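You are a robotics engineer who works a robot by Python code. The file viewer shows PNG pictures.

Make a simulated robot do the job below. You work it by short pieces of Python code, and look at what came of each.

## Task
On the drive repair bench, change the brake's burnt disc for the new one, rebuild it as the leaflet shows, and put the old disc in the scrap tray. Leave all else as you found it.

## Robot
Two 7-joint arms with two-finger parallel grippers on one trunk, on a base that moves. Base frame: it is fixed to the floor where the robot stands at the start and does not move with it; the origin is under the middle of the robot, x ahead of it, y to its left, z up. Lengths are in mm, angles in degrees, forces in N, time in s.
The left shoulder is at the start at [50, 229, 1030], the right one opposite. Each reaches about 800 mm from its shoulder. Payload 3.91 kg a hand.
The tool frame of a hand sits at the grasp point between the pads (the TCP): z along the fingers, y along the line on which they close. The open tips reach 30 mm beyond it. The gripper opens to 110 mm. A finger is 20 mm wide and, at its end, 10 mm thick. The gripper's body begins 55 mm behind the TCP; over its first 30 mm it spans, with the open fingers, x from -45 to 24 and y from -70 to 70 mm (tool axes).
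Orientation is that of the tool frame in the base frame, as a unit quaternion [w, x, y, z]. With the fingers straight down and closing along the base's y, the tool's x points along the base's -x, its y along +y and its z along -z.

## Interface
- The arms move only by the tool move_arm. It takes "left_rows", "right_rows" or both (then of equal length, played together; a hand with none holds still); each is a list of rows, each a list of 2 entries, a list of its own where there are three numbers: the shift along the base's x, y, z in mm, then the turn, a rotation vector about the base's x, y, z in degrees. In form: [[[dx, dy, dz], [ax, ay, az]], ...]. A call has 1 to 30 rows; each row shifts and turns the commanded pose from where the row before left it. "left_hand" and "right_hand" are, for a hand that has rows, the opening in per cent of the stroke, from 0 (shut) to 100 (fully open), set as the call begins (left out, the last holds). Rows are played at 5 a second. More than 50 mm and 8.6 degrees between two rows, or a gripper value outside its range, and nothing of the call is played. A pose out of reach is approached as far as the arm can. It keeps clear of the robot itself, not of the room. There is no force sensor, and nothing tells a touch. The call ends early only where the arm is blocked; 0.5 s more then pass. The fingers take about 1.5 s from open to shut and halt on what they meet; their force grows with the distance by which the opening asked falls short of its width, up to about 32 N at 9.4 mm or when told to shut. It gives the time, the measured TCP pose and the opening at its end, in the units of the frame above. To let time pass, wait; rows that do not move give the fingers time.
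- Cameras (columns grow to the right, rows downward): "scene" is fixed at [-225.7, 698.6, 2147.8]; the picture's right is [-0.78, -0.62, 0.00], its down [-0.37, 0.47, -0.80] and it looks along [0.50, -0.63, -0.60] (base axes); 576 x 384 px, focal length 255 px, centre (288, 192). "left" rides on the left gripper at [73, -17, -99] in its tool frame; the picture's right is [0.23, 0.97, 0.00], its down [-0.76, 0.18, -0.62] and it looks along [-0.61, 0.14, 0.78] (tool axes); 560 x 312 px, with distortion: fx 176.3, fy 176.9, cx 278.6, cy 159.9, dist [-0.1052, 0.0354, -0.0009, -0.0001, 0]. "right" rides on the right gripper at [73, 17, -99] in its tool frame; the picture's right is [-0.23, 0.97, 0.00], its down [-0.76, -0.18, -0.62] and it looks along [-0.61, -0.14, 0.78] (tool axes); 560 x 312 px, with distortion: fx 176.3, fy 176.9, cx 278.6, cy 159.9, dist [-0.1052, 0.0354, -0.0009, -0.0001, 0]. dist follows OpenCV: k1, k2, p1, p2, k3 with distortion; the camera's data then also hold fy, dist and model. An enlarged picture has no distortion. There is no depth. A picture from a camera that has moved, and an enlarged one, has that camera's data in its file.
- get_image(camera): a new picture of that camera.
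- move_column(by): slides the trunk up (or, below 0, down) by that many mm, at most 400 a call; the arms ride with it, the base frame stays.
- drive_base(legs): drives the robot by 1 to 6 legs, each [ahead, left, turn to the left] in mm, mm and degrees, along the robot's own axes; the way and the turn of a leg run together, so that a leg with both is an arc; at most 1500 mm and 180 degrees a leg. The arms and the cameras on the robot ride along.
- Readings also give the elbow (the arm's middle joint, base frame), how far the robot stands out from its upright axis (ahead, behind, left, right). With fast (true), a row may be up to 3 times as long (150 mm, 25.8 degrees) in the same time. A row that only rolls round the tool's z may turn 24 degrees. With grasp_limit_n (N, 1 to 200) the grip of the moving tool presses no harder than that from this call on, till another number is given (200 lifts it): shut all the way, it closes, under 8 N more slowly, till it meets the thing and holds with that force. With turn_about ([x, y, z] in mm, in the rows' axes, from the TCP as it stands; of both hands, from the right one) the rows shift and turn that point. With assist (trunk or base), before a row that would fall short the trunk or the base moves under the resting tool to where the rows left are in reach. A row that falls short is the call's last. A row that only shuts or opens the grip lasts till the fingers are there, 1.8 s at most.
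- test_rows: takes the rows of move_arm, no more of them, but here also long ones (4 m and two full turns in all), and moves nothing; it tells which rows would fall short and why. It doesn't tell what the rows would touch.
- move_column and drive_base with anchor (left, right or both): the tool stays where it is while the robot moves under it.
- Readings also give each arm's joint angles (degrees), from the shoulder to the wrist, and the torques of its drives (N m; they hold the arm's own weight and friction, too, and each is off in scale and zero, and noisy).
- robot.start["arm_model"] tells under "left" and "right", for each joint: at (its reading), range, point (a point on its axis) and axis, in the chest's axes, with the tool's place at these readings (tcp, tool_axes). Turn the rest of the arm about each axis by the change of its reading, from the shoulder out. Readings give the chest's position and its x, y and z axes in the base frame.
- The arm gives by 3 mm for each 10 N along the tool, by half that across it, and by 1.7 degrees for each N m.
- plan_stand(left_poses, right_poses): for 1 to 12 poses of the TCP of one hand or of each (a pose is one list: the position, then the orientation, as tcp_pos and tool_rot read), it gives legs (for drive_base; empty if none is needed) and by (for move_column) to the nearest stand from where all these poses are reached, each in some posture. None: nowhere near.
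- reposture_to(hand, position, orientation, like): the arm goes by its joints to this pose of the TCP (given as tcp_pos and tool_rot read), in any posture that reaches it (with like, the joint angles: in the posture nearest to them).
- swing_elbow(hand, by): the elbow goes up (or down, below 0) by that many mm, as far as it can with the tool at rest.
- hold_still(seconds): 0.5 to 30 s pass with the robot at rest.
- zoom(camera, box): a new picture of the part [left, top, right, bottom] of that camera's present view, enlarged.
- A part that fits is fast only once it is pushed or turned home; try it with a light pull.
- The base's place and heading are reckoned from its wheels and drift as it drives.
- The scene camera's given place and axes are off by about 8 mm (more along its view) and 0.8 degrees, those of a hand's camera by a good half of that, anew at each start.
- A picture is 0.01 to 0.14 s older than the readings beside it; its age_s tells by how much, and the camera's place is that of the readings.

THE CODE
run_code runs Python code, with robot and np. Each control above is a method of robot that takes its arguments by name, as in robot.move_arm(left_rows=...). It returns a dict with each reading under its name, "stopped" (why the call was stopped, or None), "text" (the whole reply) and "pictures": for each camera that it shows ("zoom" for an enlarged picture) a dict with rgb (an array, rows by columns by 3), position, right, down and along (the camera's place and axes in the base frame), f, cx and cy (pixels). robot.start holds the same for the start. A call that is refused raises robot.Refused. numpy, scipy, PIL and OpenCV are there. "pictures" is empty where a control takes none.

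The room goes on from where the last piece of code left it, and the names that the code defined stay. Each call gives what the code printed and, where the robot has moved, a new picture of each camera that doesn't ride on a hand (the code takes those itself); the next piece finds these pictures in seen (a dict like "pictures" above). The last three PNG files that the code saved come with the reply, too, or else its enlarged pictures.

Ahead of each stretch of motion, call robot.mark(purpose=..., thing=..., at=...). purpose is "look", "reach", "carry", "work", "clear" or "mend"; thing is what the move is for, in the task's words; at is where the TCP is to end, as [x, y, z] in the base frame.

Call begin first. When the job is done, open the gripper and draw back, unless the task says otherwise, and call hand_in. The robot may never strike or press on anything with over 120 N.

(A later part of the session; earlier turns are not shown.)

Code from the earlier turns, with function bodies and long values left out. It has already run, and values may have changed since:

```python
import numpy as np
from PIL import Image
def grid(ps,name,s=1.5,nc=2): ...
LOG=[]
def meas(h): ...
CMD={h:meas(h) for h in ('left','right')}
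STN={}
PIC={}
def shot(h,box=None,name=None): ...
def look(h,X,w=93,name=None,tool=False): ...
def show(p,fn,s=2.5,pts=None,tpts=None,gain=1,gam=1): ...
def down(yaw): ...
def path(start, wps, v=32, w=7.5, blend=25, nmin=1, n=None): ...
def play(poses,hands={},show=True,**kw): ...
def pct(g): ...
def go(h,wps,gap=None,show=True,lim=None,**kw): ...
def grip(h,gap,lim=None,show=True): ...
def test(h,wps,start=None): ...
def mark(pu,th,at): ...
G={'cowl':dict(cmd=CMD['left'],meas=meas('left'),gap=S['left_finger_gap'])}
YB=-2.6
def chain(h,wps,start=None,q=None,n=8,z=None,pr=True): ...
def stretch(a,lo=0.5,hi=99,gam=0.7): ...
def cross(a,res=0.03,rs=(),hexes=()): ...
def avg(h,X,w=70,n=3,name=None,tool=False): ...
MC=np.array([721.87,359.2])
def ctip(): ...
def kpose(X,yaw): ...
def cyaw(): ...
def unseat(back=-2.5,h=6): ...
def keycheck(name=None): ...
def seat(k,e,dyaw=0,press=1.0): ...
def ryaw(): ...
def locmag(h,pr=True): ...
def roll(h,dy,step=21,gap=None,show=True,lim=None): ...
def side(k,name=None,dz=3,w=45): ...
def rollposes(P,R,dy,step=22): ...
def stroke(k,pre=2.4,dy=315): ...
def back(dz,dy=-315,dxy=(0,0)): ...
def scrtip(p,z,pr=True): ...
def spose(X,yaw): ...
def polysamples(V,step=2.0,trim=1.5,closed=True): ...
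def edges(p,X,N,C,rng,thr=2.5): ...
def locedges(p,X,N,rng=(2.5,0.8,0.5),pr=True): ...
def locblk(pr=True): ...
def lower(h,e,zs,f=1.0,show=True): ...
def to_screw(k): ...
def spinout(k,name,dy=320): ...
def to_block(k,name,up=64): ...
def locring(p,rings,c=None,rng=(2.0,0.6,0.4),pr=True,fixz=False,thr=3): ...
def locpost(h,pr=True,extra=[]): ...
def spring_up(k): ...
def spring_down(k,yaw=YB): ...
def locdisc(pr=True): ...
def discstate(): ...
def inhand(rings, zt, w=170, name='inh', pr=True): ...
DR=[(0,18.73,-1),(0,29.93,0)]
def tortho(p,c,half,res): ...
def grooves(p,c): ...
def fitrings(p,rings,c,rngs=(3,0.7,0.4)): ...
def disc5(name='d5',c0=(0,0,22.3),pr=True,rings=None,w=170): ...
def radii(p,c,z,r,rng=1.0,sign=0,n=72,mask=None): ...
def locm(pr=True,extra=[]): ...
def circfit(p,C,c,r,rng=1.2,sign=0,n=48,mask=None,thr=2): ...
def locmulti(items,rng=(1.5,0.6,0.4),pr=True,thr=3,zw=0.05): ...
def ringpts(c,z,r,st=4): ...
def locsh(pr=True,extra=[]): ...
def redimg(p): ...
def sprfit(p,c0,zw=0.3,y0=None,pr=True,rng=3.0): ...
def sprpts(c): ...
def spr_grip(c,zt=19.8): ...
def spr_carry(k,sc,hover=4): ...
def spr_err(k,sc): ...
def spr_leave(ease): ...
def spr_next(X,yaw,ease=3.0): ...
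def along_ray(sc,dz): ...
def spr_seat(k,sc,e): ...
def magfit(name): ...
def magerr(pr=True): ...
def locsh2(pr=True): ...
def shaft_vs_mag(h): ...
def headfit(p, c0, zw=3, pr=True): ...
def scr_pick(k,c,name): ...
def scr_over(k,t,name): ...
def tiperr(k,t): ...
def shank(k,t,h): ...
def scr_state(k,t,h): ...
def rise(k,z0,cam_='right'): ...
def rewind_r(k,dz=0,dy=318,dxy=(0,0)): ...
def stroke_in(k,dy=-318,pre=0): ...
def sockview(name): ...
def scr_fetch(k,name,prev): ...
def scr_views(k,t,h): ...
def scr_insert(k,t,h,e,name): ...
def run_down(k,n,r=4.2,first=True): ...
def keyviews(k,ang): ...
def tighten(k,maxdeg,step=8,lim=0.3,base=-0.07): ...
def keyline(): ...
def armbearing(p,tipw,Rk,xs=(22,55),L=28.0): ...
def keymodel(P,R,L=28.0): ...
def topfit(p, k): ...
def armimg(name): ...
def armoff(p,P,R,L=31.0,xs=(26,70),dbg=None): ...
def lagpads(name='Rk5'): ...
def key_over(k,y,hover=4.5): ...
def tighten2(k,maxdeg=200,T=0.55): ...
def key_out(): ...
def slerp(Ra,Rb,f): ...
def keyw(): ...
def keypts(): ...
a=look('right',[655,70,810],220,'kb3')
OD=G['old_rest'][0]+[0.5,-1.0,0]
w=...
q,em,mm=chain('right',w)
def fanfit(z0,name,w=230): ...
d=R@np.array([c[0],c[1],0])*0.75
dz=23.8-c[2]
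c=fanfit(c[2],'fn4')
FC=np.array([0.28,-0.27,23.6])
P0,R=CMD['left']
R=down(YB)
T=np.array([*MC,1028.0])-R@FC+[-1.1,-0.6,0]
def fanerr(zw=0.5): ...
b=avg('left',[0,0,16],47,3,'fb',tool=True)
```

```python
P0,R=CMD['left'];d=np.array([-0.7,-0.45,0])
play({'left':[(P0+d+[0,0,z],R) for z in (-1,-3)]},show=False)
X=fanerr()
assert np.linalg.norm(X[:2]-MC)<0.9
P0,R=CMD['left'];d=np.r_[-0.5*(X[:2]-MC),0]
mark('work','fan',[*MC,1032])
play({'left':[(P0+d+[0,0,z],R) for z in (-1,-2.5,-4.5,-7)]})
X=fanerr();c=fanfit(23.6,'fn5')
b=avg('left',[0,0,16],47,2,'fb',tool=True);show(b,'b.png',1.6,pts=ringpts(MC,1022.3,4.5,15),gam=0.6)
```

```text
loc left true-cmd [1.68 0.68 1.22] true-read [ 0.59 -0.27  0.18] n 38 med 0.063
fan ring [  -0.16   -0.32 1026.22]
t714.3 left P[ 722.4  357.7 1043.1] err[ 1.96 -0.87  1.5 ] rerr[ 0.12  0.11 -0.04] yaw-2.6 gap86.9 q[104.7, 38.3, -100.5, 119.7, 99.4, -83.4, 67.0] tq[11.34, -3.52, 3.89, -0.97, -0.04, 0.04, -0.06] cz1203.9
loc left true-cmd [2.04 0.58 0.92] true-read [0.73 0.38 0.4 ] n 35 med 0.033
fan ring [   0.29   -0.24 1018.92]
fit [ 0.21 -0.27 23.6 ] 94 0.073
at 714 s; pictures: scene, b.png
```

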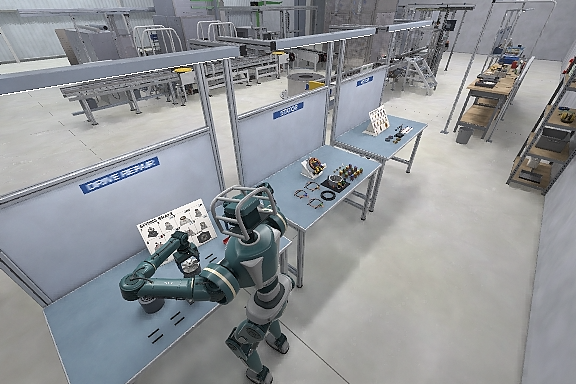

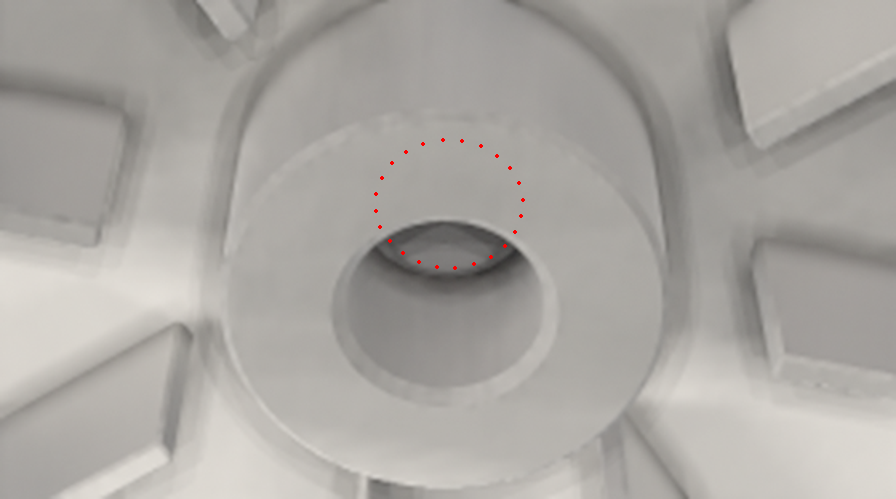

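```python
P0,R=CMD['left']
play({'left':[(P0+[-0.1,0.1,z],R) for z in (-2,-5,-8,-10.5,-12.5,-14)]})
X=fanerr();c=fanfit(23.6,'fn5')
def fandepth(p,c):
    o=tortho(p,[c[0],c[1],c[2]-14.3],10,0.03);return cross(stretch(o,hi=70,gam=.8),0.03,rs=(6.4,4.5))
b=avg('left',[0,0,12],47,2,'fb',tool=True)
c0=np.array([0.68,-0.08,26.55])
Image.fromarray(np.hstack([fandepth(b,c),fandepth(PIC['fan_grip'],c0)])).save('a.png')
```

```text
t715.6 left P[ 721.7  359.1 1033.3] err[1.36 0.43 5.7 ] rerr[ 0.23 -0.01 -0.04] yaw-2.6 gap86.9 q[103.5, 38.3, -101.1, 119.8, 97.9, -82.7, 67.3] tq[7.48, -3.85, 1.35, -0.86, -0.17, 0.4, -0.09] cz1202.9
loc left true-cmd [1.75 0.39 5.92] true-read [0.79 0.03 0.  ] n 38 med 0.039
fan ring [  -0.04   -0.3  1009.92]
fit [ 0.19 -0.2  23.63] 100 0.086
at 716 s; pictures: scene, a.png
```

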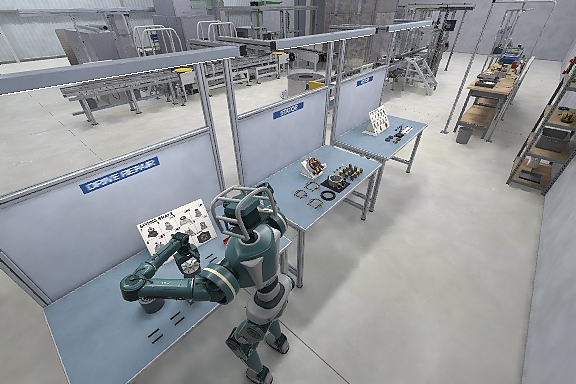

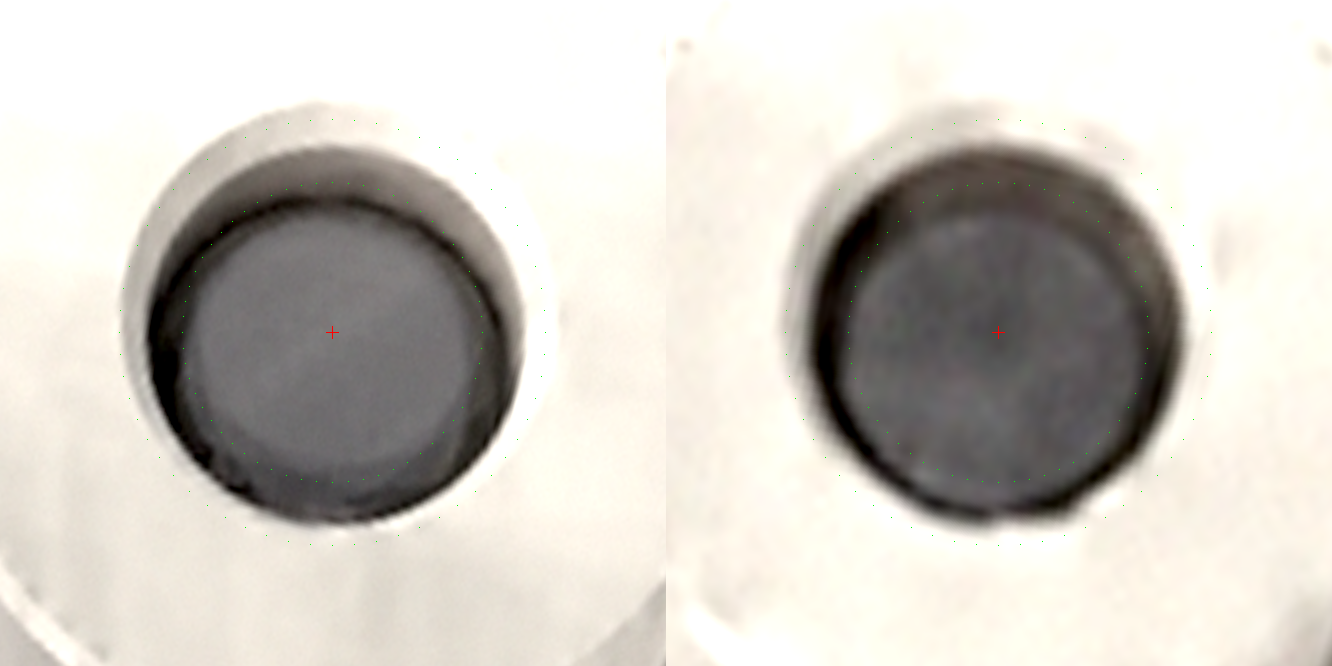

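```python
P0,R=CMD['left'];G['fan_home']=(P0.copy(),R.copy())
mark('work','fan',P0+[0,0,7])
play({'left':[(P0+[0,0,z],R) for z in (3,5.5,7,7.6)]})
X=fanerr()
b=avg('left',[0,0,12],47,2,'fb2',tool=True)
Image.fromarray(np.hstack([fandepth(PIC['fb'],c),fandepth(b,c)])).save('a.png')
for l in LOG:
    if 12<l['time']<36: print(l['time'],l['left_tcp_pos'],l['left_finger_gap'],l['left_joint torques'])
```

```text
t716.5 left P[ 721.7  359.1 1033.3] err[ 1.36  0.43 -1.9 ] rerr[ 0.23 -0.01 -0.04] yaw-2.6 gap86.9 q[103.6, 38.3, -101.0, 120.0, 98.0, -82.8, 67.4] tq[12.64, -2.49, 5.22, -1.31, -0.06, -0.13, -0.05] cz1202.4
loc left true-cmd [ 1.77  0.45 -1.75] true-read [ 0.73  0.09 -0.05] n 39 med 0.047
fan ring [  -0.04   -0.25 1009.85]
12.5 [722.5, 359.4, 1067.7] 110.2 [11.76, -2.11, 4.01, -1.1, -0.13, 0.01, -0.13]
13.8 [722.5, 357.9, 1022.1] 110.2 [11.52, -2.38, 3.92, -0.39, -0.1, 0.05, -0.1]
14.8 [722.7, 358.2, 1022.1] 107.3 [11.65, -2.49, 3.97, -0.05, 0.0, -0.01, -0.08]
16.1 [723.2, 358.8, 1041.9] 107.3 [12.52, -3.07, 4.61, -0.71, 0.09, -0.13, -0.1]
20.6 [835.7, 574.6, 888.3] 107.3 [13.91, -1.61, 4.42, 0.12, -0.08, 0.04, -0.07]
21.2 [835.8, 574.6, 888.4] 109.9 [13.3, -1.52, 4.03, 0.2, -0.03, -0.07, -0.05]
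24.3 [723.3, 359.0, 1072.5] 109.9 [11.18, -2.55, 4.32, -1.19, 0.03, 0.07, -0.09]
25.4 [722.8, 358.6, 1037.6] 100.0 [11.45, -2.54, 4.01, -0.32, -0.08, 0.02, -0.08]
26.4 [723.0, 358.9, 1035.0] 86.8 [11.1, -3.77, 4.49, 0.05, 0.34, 0.8, -0.14]
27.7 [723.6, 358.1, 1046.1] 86.8 [11.97, -3.38, 4.3, -1.05, 0.08, -0.08, -0.05]
31.3 [661.3, 535.8, 836.3] 86.8 [7.11, -0.71, 2.99, 0.78, -0.09, 0.18, -0.07]
31.9 [661.6, 535.7, 835.8] 99.9 [8.17, -0.17, 3.27, 1.6, -0.06, -0.09, -0.04]
33.1 [661.1, 535.8, 881.5] 99.9 [8.33, -0.17, 3.64, 1.01, 0.07, -0.06, -0.13]
35.8 [661.3, 536.1, 881.1] 99.9 [7.93, -0.76, 3.52, 1.1, -0.02, -0.04, -0.07]
at 717 s; pictures: scene, a.png
```

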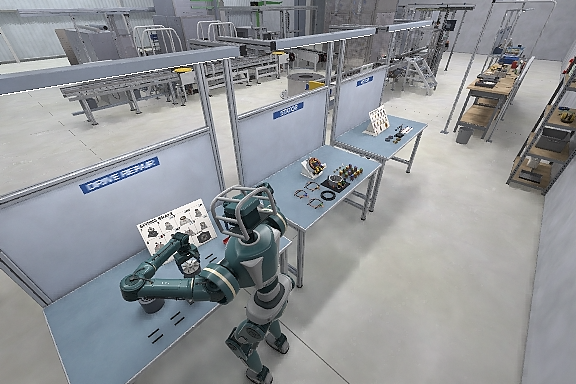

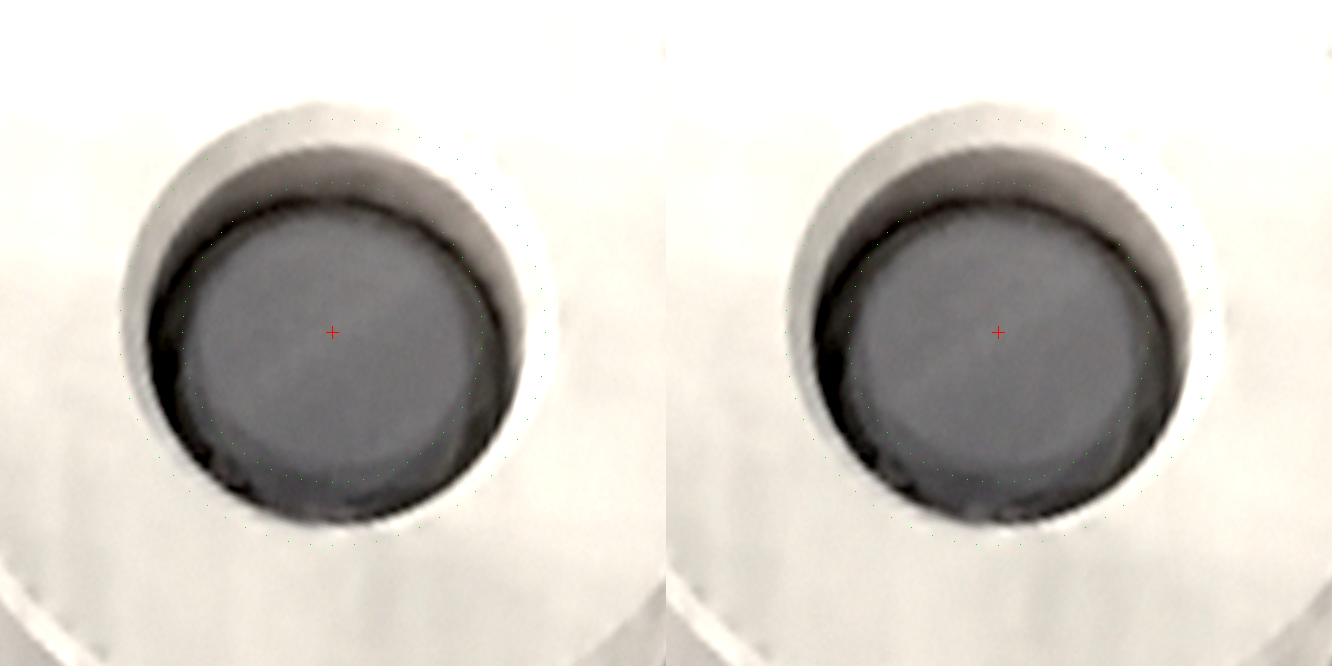

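```python
P0,R=CMD['left'];mark('clear','fan',P0+[0,0,40])
play({'left':[(P0+[0,0,-2],R)]},show=False)
P0,R=CMD['left'];CW=G['cowl_rest']['cmd'][0].copy();Rc=down(-15)
mark('reach','cowl',CW)
w=[(P0+[0,0,40],R,16),(np.array([790,480,1060.]),down(-10)),(np.array([CW[0]-0.8,CW[1],985.]),Rc),(np.array([CW[0]-0.8,CW[1],936.]),Rc,20)]
q,em,mm=chain('left',w);assert em<1
play({'left':[(P0,R),(P0,R)]+path((P0,R),w,v=32,blend=10)},{'left':100})
p=look('left',[0,0,37],270,'cw1',tool=True)
print([ (k,PIC[k]['t'],round(PIC[k]['f'])) for k in ('L3','L3a','L3b','cowl_grip','cowl_up','cowl_down')])
grid([p,PIC['cowl_grip'],PIC['cowl_up'],PIC['cowl_down']],'a.png',1.6,2)
```

```text
[108.  39. -98. 120. 104. -86.  67.] err 0.0 margin 23 elbow [ 595.94  632.12 1276.86]
[ 104.   49. -100.  103.   99.  -89.   33.] err 0.0 margin 26 elbow [ 556.52  669.51 1253.13]
[  96.   51. -104.   86.   94.  -81.    9.] err 0.0 margin 27 elbow [ 554.19  675.4  1219.14]
[  91.   50. -105.   84.   92.  -76.    8.] err 0.0 margin 34 elbow [ 559.6   672.41 1200.44]
t721.3 left P[836.1 576.4 936.8] err[1.9 1.4 0.8] rerr[-0.01 -0.11  0.07] yaw-14.9 gap110.0 q[91.7, 49.5, -106.1, 83.2, 92.9, -75.3, 8.1] tq[13.46, -3.13, 4.21, -0.81, -0.09, -0.04, -0.03] cz1201.2
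[('L3', 12.5, 385), ('L3a', 12.5, 995), ('L3b', 12.5, 1014), ('cowl_grip', 14.8, 305), ('cowl_up', 16.1, 305), ('cowl_down', 20.6, 305)]
at 721 s; pictures: scene, a.png
```

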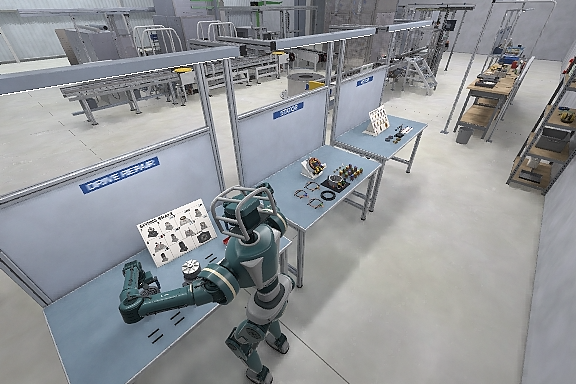

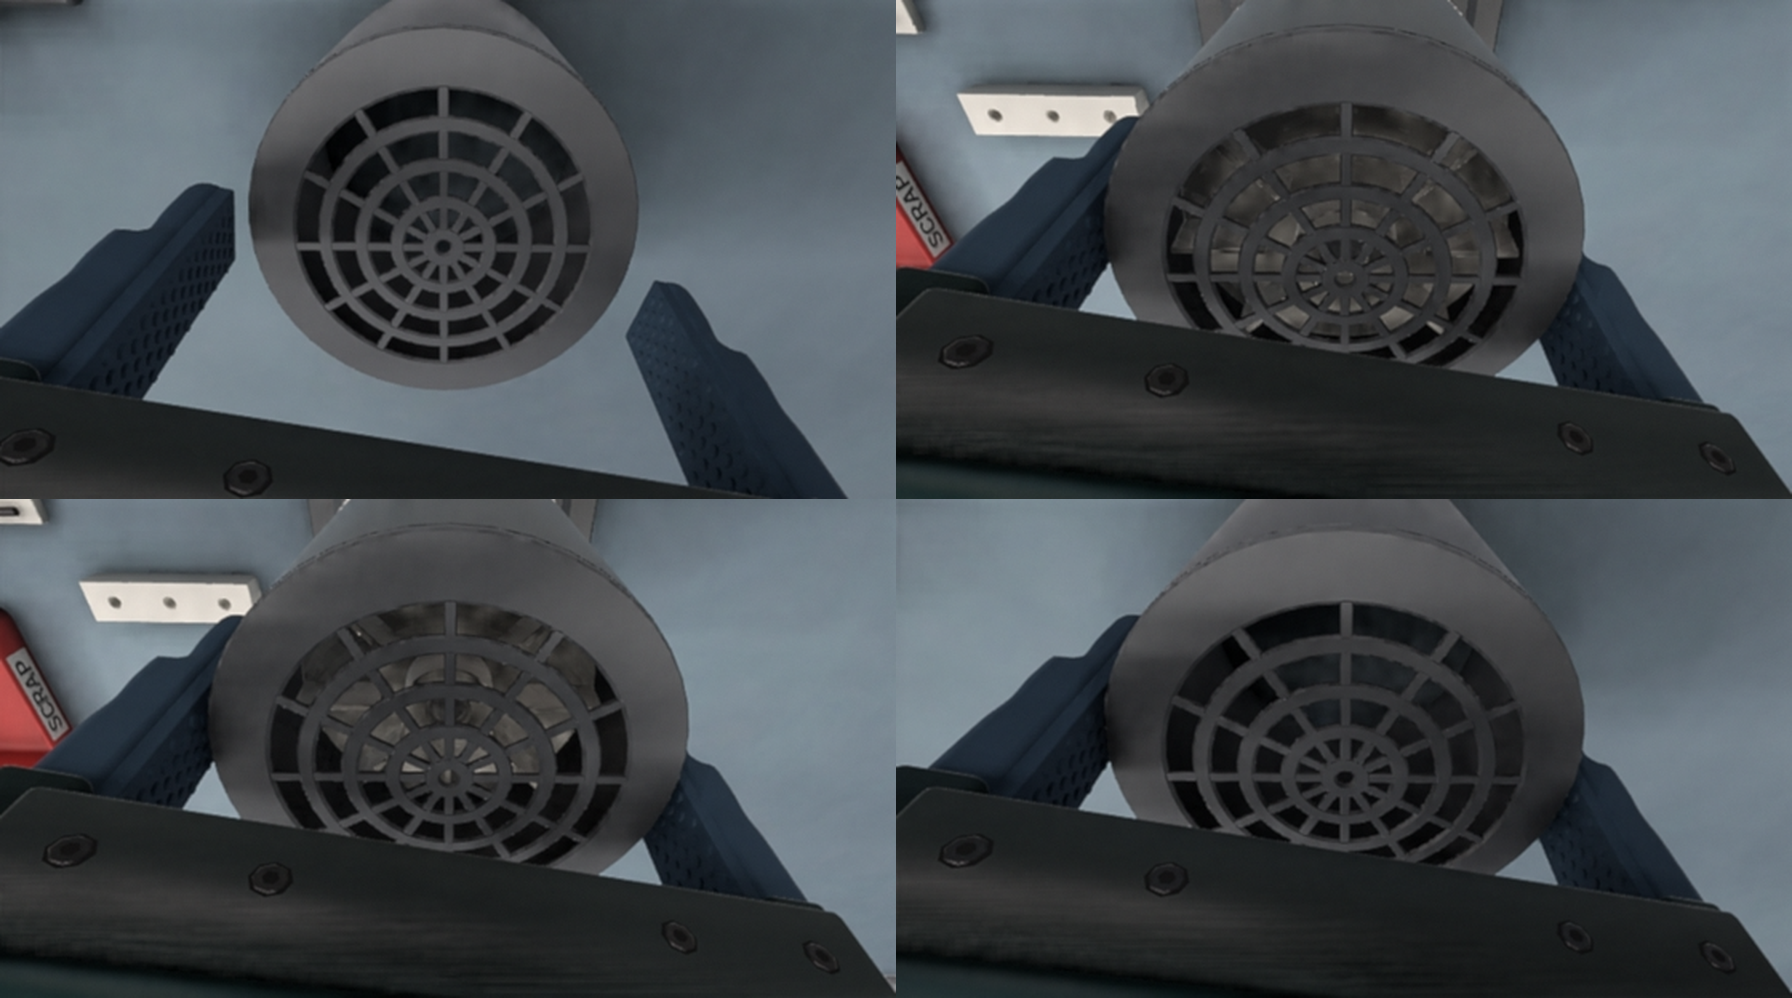

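```python
RCW=53.7
for nm,z0 in (('cowl_grip',-11.3),('cowl_up',-11.3),('cowl_down',-11.3),('cw1',37.5)):
    c=fitrings(PIC[nm],[(0,RCW,0)],[0,0,z0]);print(nm,c)
show(PIC['cw1'],'a.png',2,tpts=ringpts(c,c[2],RCW))
```

```text
fit [  0.55  -0.12 -11.48] 71 0.078
cowl_grip [  0.55  -0.12 -11.48]
fit [  0.22  -0.09 -11.39] 64 0.079
cowl_up [  0.22  -0.09 -11.39]
fit [ -0.7    0.16 -11.46] 50 0.056
cowl_down [ -0.7    0.16 -11.46]
fit [ 0.87 -1.43 40.06] 93 0.042
cw1 [ 0.87 -1.43 40.06]
at 721 s; pictures: a.png
```

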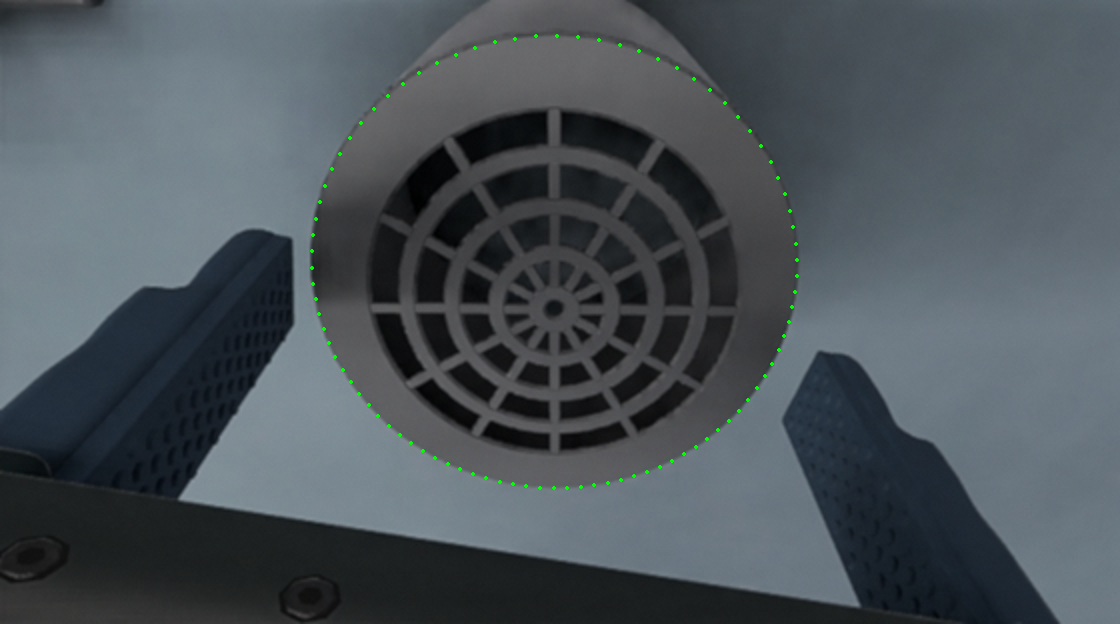

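```python
def cowlfit(z0,name,w=290):
    p=look('left',[0,0,z0],w,name,tool=True);return fitrings(p,[(0,RCW,0)],[0,0,z0])
P0,R=CMD['left'];d=R@np.array([c[0],c[1],0])*0.7
play({'left':[(P0+d+[0,0,z],R) for z in (-3,-7)]},show=False)
c=cowlfit(33,'cw2')
assert abs(c[1])<0.8
P0,R=CMD['left'];d=R@np.array([c[0],c[1],0])*0.5;dz=-11.4-c[2]
mark('reach','cowl',P0+d+[0,0,dz])
play({'left':[(P0+d+[0,0,dz*g],R) for g in (0.05,0.15,0.35,0.6,0.82,0.95,1)]})
c=cowlfit(-11.4,'cw3',320)
show(PIC['cw3'],'a.png',2,tpts=ringpts(c,c[2],RCW))
```

```text
fit [ 0.85 -1.02 32.35] 94 0.037
Traceback (most recent call last):
  File "code233", line 7, in <module>
    assert abs(c[1])<0.8
           ^^^^^^^^^^^^^
AssertionError
at 722 s; pictures: scene, 1931_zoom.png
```

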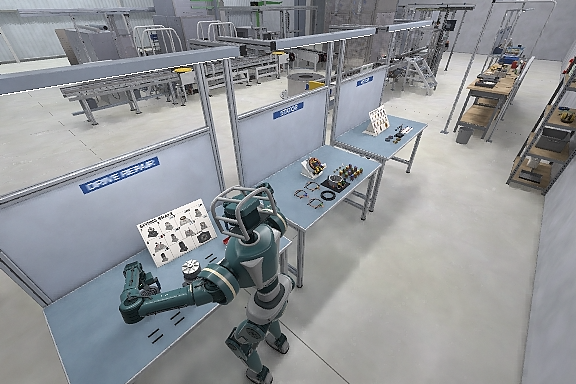

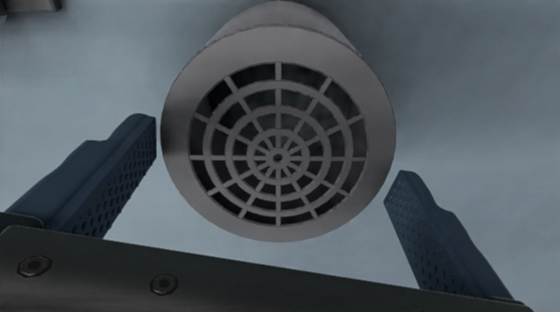

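```python
import inspect
print(G['cowl_rest'])
c=cowlfit(32.3,'cw3');print(c)
show(PIC['cw3'],'a.png',2.5,tpts=ringpts(c[:2],c[2],RCW,10))
P,R=CMD['left']
print(meas('left'))
```

```text
{'cmd': (array([835., 575., 886.]), array([[-0.97,  0.26,  0.  ],
       [ 0.26,  0.97,  0.  ],
       [ 0.  ,  0.  , -1.  ]])), 'meas': (array([835.7, 574.6, 888.3]), array([[-0.97,  0.26, -0.  ],
       [ 0.26,  0.97,  0.  ],
       [ 0.  ,  0.  , -1.  ]]))}
fit [ 0.82 -1.05 32.38] 97 0.036
[ 0.82 -1.05 32.38]
(array([835.8, 575.5, 929.2]), array([[-0.97,  0.26,  0.  ],
       [ 0.26,  0.97, -0.  ],
       [-0.  ,  0.  , -1.  ]]))
at 722 s; pictures: a.png
```

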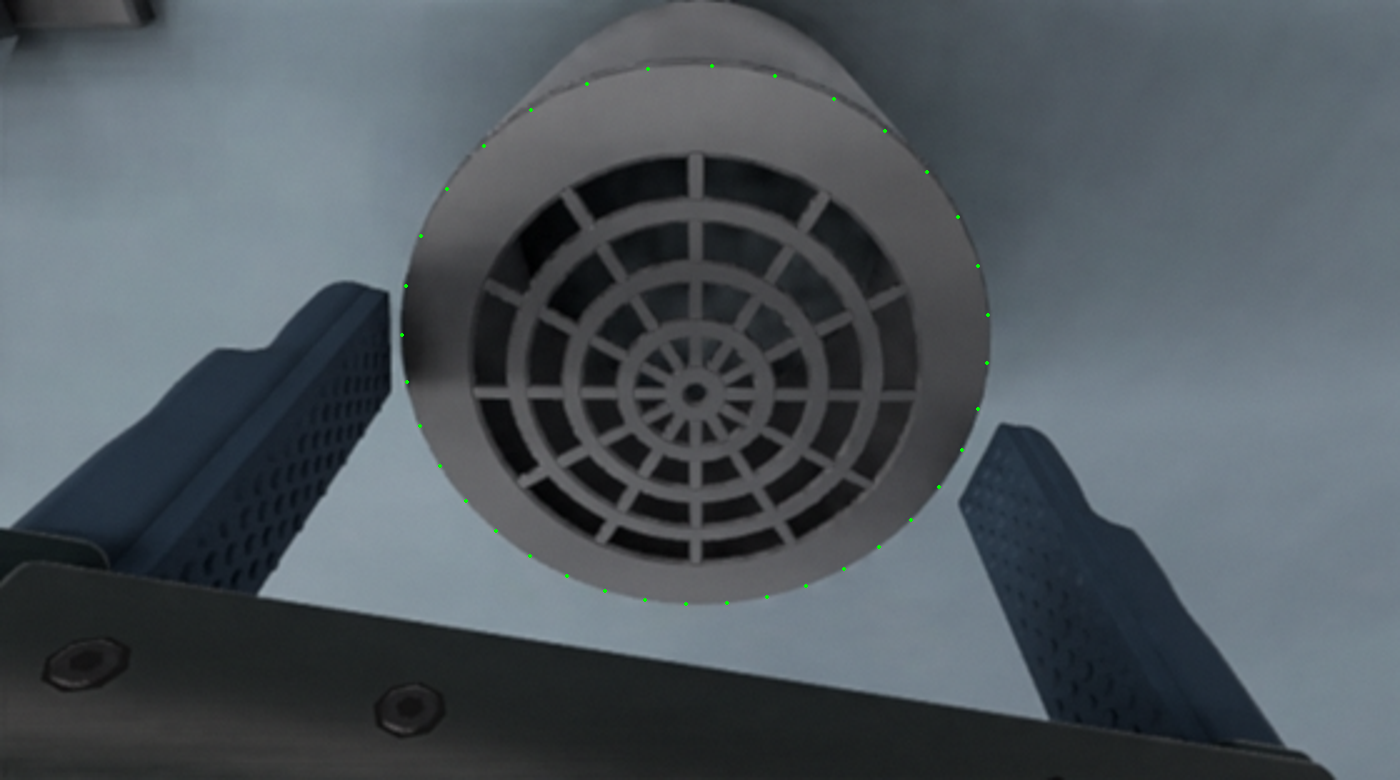

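```python
P,R=CMD['left']
P1=P+R@np.array([0.6,-0.8,0])+[0,0,-1.5]
mark('reach','cowl',[P1[0],P1[1],885.5])
go('left',[(P1,None)],v=10)
c=cowlfit(31,'cw4')
if abs(c[1])<0.75 and abs(c[0])<2.5:
    P2=P1+R@np.array([0.5*c[0],0.5*c[1],0]);P2[2]=P1[2]-(c[2]+11.4)
    go('left',[(P2,None)],v=12)
    c=cowlfit(-11.4,'cw5',w=400)
    show(PIC['cw5'],'a.png',2.5,tpts=ringpts(c[:2],c[2],RCW,10))
print(CMD['left'][0])
```

```text
t722.7 left P[834.9 574.5 927.6] err[2.33 0.92 0.1 ] rerr[-0.01 -0.11  0.07] yaw-14.9 gap110.0 q[90.6, 49.4, -106.2, 83.3, 92.3, -74.3, 8.4] tq[13.14, -2.44, 4.18, -0.48, -0.12, 0.06, -0.02] cz1201.2
fit [ 0.15 -0.37 31.2 ] 97 0.048
t724.1 left P[834.6 572.6 885.2] err[ 2.16 -0.82  0.3 ] rerr[-0.01 -0.11  0.07] yaw-14.9 gap110.0 q[85.6, 47.8, -106.6, 80.7, 90.2, -69.9, 8.3] tq[13.12, -1.78, 4.08, -0.29, -0.1, 0.03, -0.02] cz1201.2
fit [ -0.15   0.99 -11.95] 52 0.069
[832.44 573.42 884.9 ]
at 724 s; pictures: scene, a.png
```

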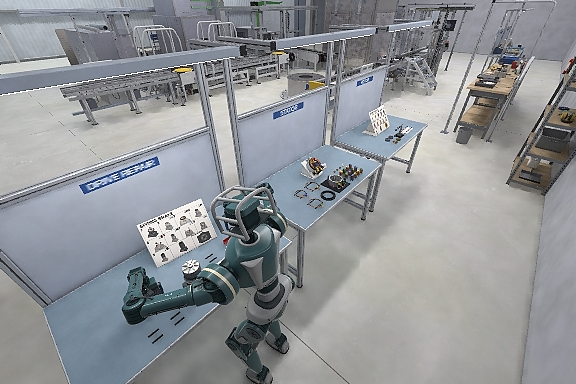

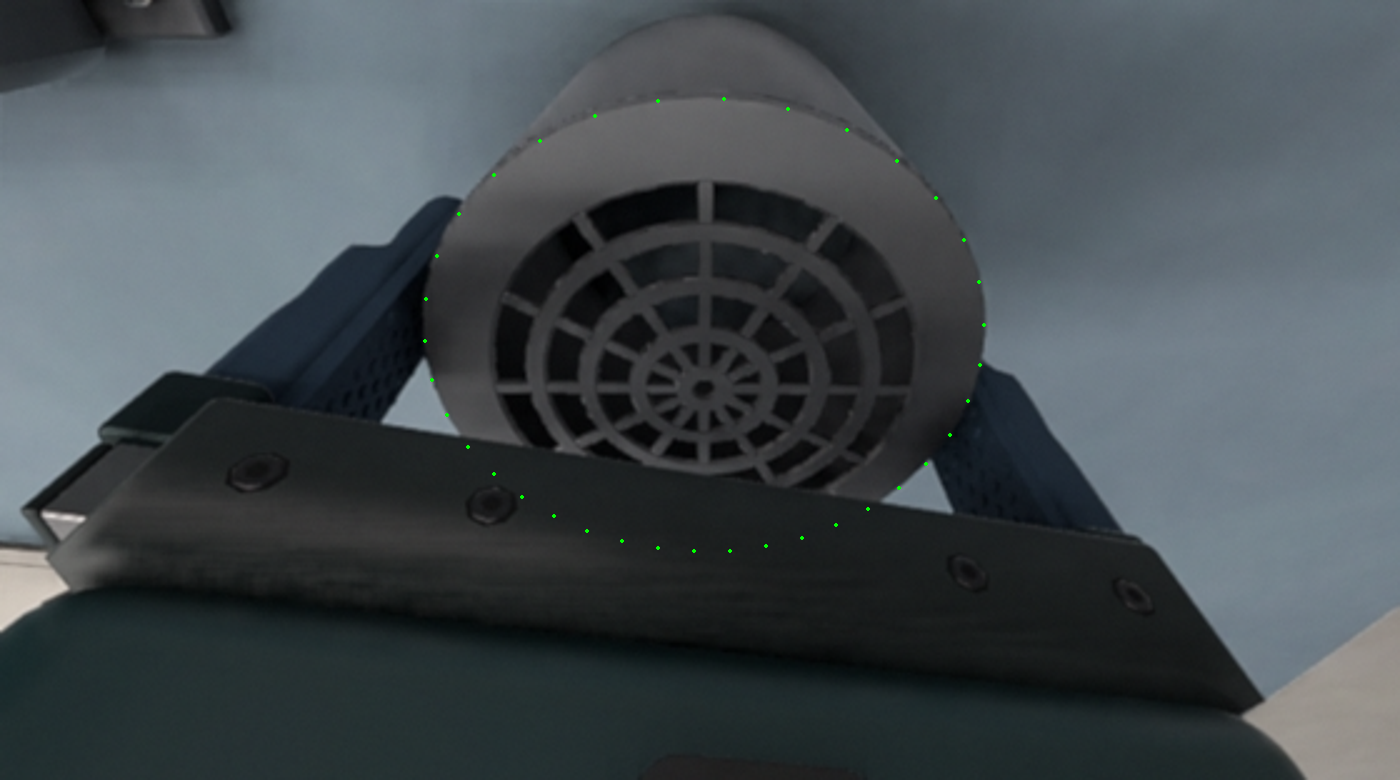

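```python
grip('left',0,lim=200)
c=cowlfit(-11.4,'cw6',w=400)
print('orig');c0=fitrings(PIC['cowl_grip'],[(0,RCW,0)],[0,0,-11.4])
P,R=CMD['left']
wps=[(P+[0,0,60],None),([800,510,1134],None),([721,359,1136],None),([721,359,1120],None)]
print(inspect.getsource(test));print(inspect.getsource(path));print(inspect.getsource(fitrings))
test('left',wps)
grid([show(PIC['cowl_grip'],None,1.7),show(PIC['cw6'],None,1.7)],'a.png',1,2) if False else None
show(PIC['cowl_grip'],'a.png',2);show(PIC['cw6'],'b.png',2)
```

```text
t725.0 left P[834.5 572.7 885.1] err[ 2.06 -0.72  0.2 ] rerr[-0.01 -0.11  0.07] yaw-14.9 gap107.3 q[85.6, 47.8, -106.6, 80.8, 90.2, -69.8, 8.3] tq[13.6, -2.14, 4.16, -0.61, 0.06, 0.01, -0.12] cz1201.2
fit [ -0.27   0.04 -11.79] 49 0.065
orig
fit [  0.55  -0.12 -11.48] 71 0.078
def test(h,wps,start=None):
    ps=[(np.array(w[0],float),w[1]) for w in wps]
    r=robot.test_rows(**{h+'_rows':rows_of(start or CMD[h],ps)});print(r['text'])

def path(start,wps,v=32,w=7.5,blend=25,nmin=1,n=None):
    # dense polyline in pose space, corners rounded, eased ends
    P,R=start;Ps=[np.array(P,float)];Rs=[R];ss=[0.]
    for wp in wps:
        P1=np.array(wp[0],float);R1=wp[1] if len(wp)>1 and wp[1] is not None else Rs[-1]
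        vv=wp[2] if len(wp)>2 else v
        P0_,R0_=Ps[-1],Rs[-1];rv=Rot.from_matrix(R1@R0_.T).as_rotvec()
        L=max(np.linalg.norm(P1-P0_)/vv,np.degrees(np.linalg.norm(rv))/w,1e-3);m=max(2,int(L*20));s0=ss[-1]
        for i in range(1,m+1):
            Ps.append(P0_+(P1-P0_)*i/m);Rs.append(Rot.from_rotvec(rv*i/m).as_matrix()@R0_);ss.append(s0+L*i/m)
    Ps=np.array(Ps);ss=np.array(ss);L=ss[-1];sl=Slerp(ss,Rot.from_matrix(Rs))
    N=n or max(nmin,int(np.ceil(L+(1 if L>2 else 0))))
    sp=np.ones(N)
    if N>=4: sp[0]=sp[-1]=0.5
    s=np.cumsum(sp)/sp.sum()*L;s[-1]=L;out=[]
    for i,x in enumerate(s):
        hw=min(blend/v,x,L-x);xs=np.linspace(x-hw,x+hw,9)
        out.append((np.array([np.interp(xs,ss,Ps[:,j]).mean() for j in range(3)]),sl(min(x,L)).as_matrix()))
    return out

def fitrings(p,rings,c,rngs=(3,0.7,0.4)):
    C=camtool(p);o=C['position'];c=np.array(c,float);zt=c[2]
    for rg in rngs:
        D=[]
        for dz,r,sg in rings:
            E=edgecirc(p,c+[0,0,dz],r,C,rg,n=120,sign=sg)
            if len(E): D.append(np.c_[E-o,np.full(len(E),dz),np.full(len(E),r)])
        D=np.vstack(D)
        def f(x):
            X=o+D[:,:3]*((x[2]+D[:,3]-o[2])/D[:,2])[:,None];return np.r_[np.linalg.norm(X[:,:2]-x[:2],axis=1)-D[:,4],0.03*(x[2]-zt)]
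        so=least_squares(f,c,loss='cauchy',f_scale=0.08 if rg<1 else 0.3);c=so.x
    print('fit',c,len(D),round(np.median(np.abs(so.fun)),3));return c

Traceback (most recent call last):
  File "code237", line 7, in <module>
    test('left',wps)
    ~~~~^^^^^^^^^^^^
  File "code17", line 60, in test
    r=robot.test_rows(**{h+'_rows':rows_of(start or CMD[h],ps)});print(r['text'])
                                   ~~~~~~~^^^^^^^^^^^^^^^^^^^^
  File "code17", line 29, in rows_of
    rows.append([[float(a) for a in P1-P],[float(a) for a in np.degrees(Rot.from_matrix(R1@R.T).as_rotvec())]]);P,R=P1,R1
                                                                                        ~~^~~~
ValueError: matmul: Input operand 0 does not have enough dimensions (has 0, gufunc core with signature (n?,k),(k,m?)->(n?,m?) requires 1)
at 725 s; pictures: scene, 1944_zoom.png
```

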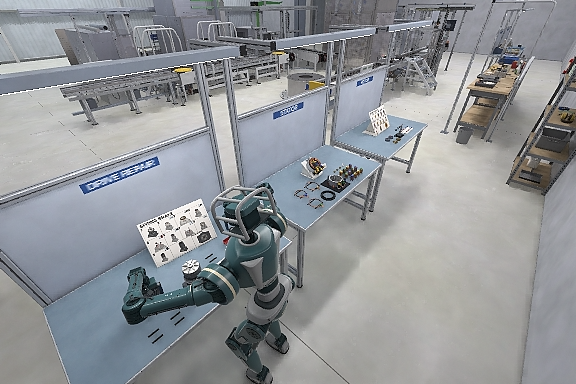

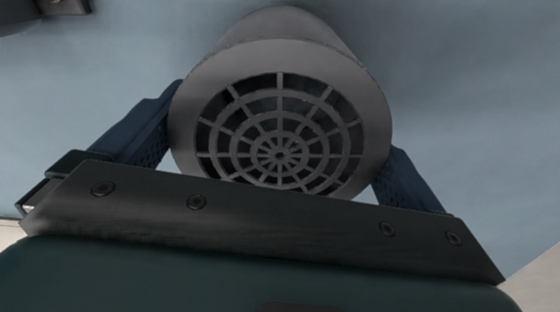

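```python
P,R=CMD['left']
test('left',[(P+[0,0,60],R),([800,510,1134],R),([721,359,1140],R),([721,359,1015],R)])
for k in ['cowl_up','L4','L4f','Lhub','fb2','cowl_grip']:
    p=PIC[k];print(k,p['key'],p['t'],STN[p['key']]['P'],p['f'])
ims=[show(PIC[k],None,1.7) for k in ['cowl_up','L4','L4f','Lhub','fb2','cowl_grip']]
W=Image.new('RGB',(952*2,530*3))
for i,im in enumerate(ims): W.paste(im,((i%2)*952,(i//2)*530))
W.save('a.png')
```

```text
every row is in reach
cowl_up ('left', 7) 16.1 [ 722.61  359.44 1041.94] 305.1
L4 ('left', 10) 24.3 [ 723.17  359.67 1072.38] 465.2
L4f ('left', 10) 24.3 [ 723.17  359.67 1072.38] 176.3
Lhub ('left', 152) 345.4 [ 756.8   584.91 1063.79] 803.9
fb2 ('left', 362) 716.5 [ 721.39  359.03 1033.5 ] 1417.7
cowl_grip ('left', 6) 14.8 [ 722.31  358.57 1021.84] 305.1
at 725 s; pictures: scene, a.png
```

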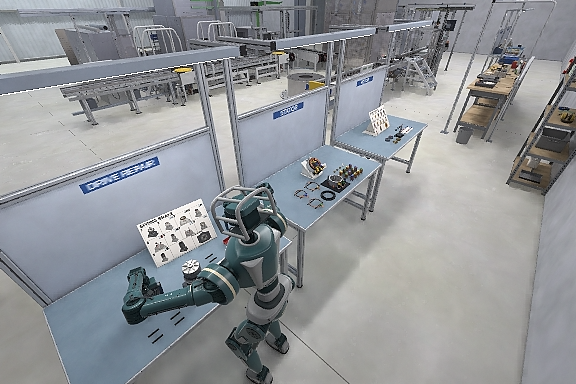

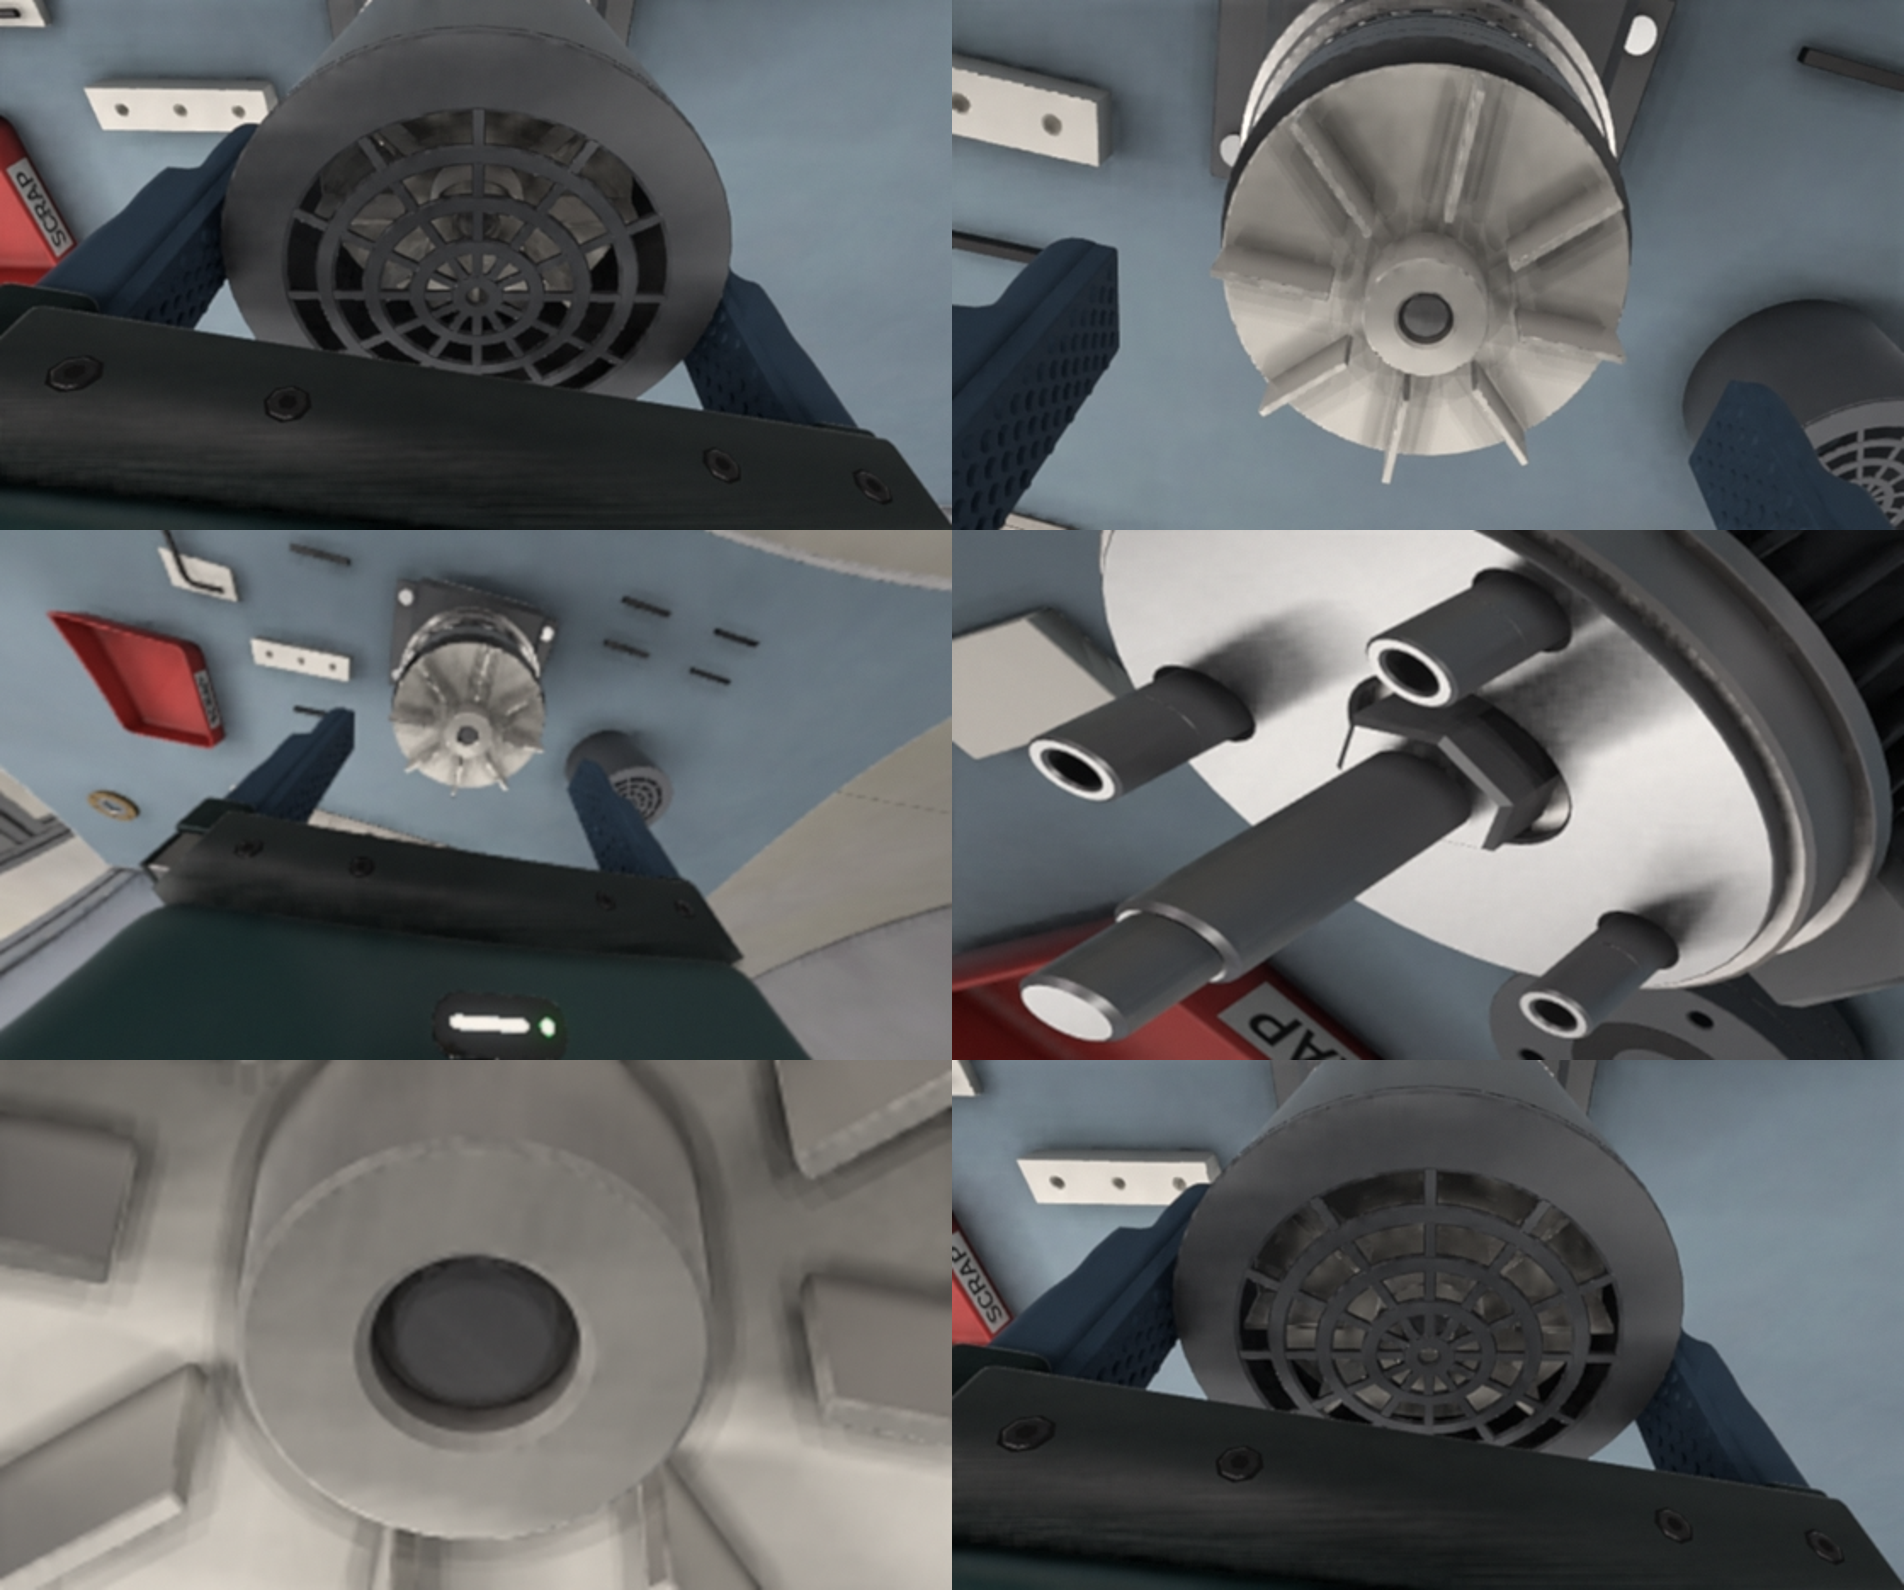

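```python
P,R=CMD['left']
mark('carry','cowl',[721,359,1021])
go('left',[(P+[0,0,25],None,12),(P+[-3,-5,90],None),([790,495,1134],None),([720.6,358.8,1138],None),([720.6,358.8,1120],None,12)])
c=cowlfit(-11.8,'cw7',w=400)
p=shot('left',None,'cw7f')
p=look('left',[MC[0]-45,MC[1]+10,950],200,'cw7b')
show(PIC['cw7f'],'a.png',2.5)
show(p,'b.png',2.5,pts=np.vstack([ringpts(MC,996.6,46.9,10),ringpts(MC,954.6,47,10)]))
```

```text
t729.1 left P[ 721.6  359.6 1121. ] err[1.  0.8 1. ] rerr[-0.01 -0.11  0.07] yaw-14.9 gap107.3 q[113.1, 38.3, -94.9, 116.3, 110.4, -90.6, 52.2] tq[11.42, -3.73, 4.22, -2.02, -0.02, 0.03, 0.01] cz1201.8
fit [  0.48  -0.09 -12.21] 52 0.069
at 729 s; pictures: scene, a.png, b.png
```

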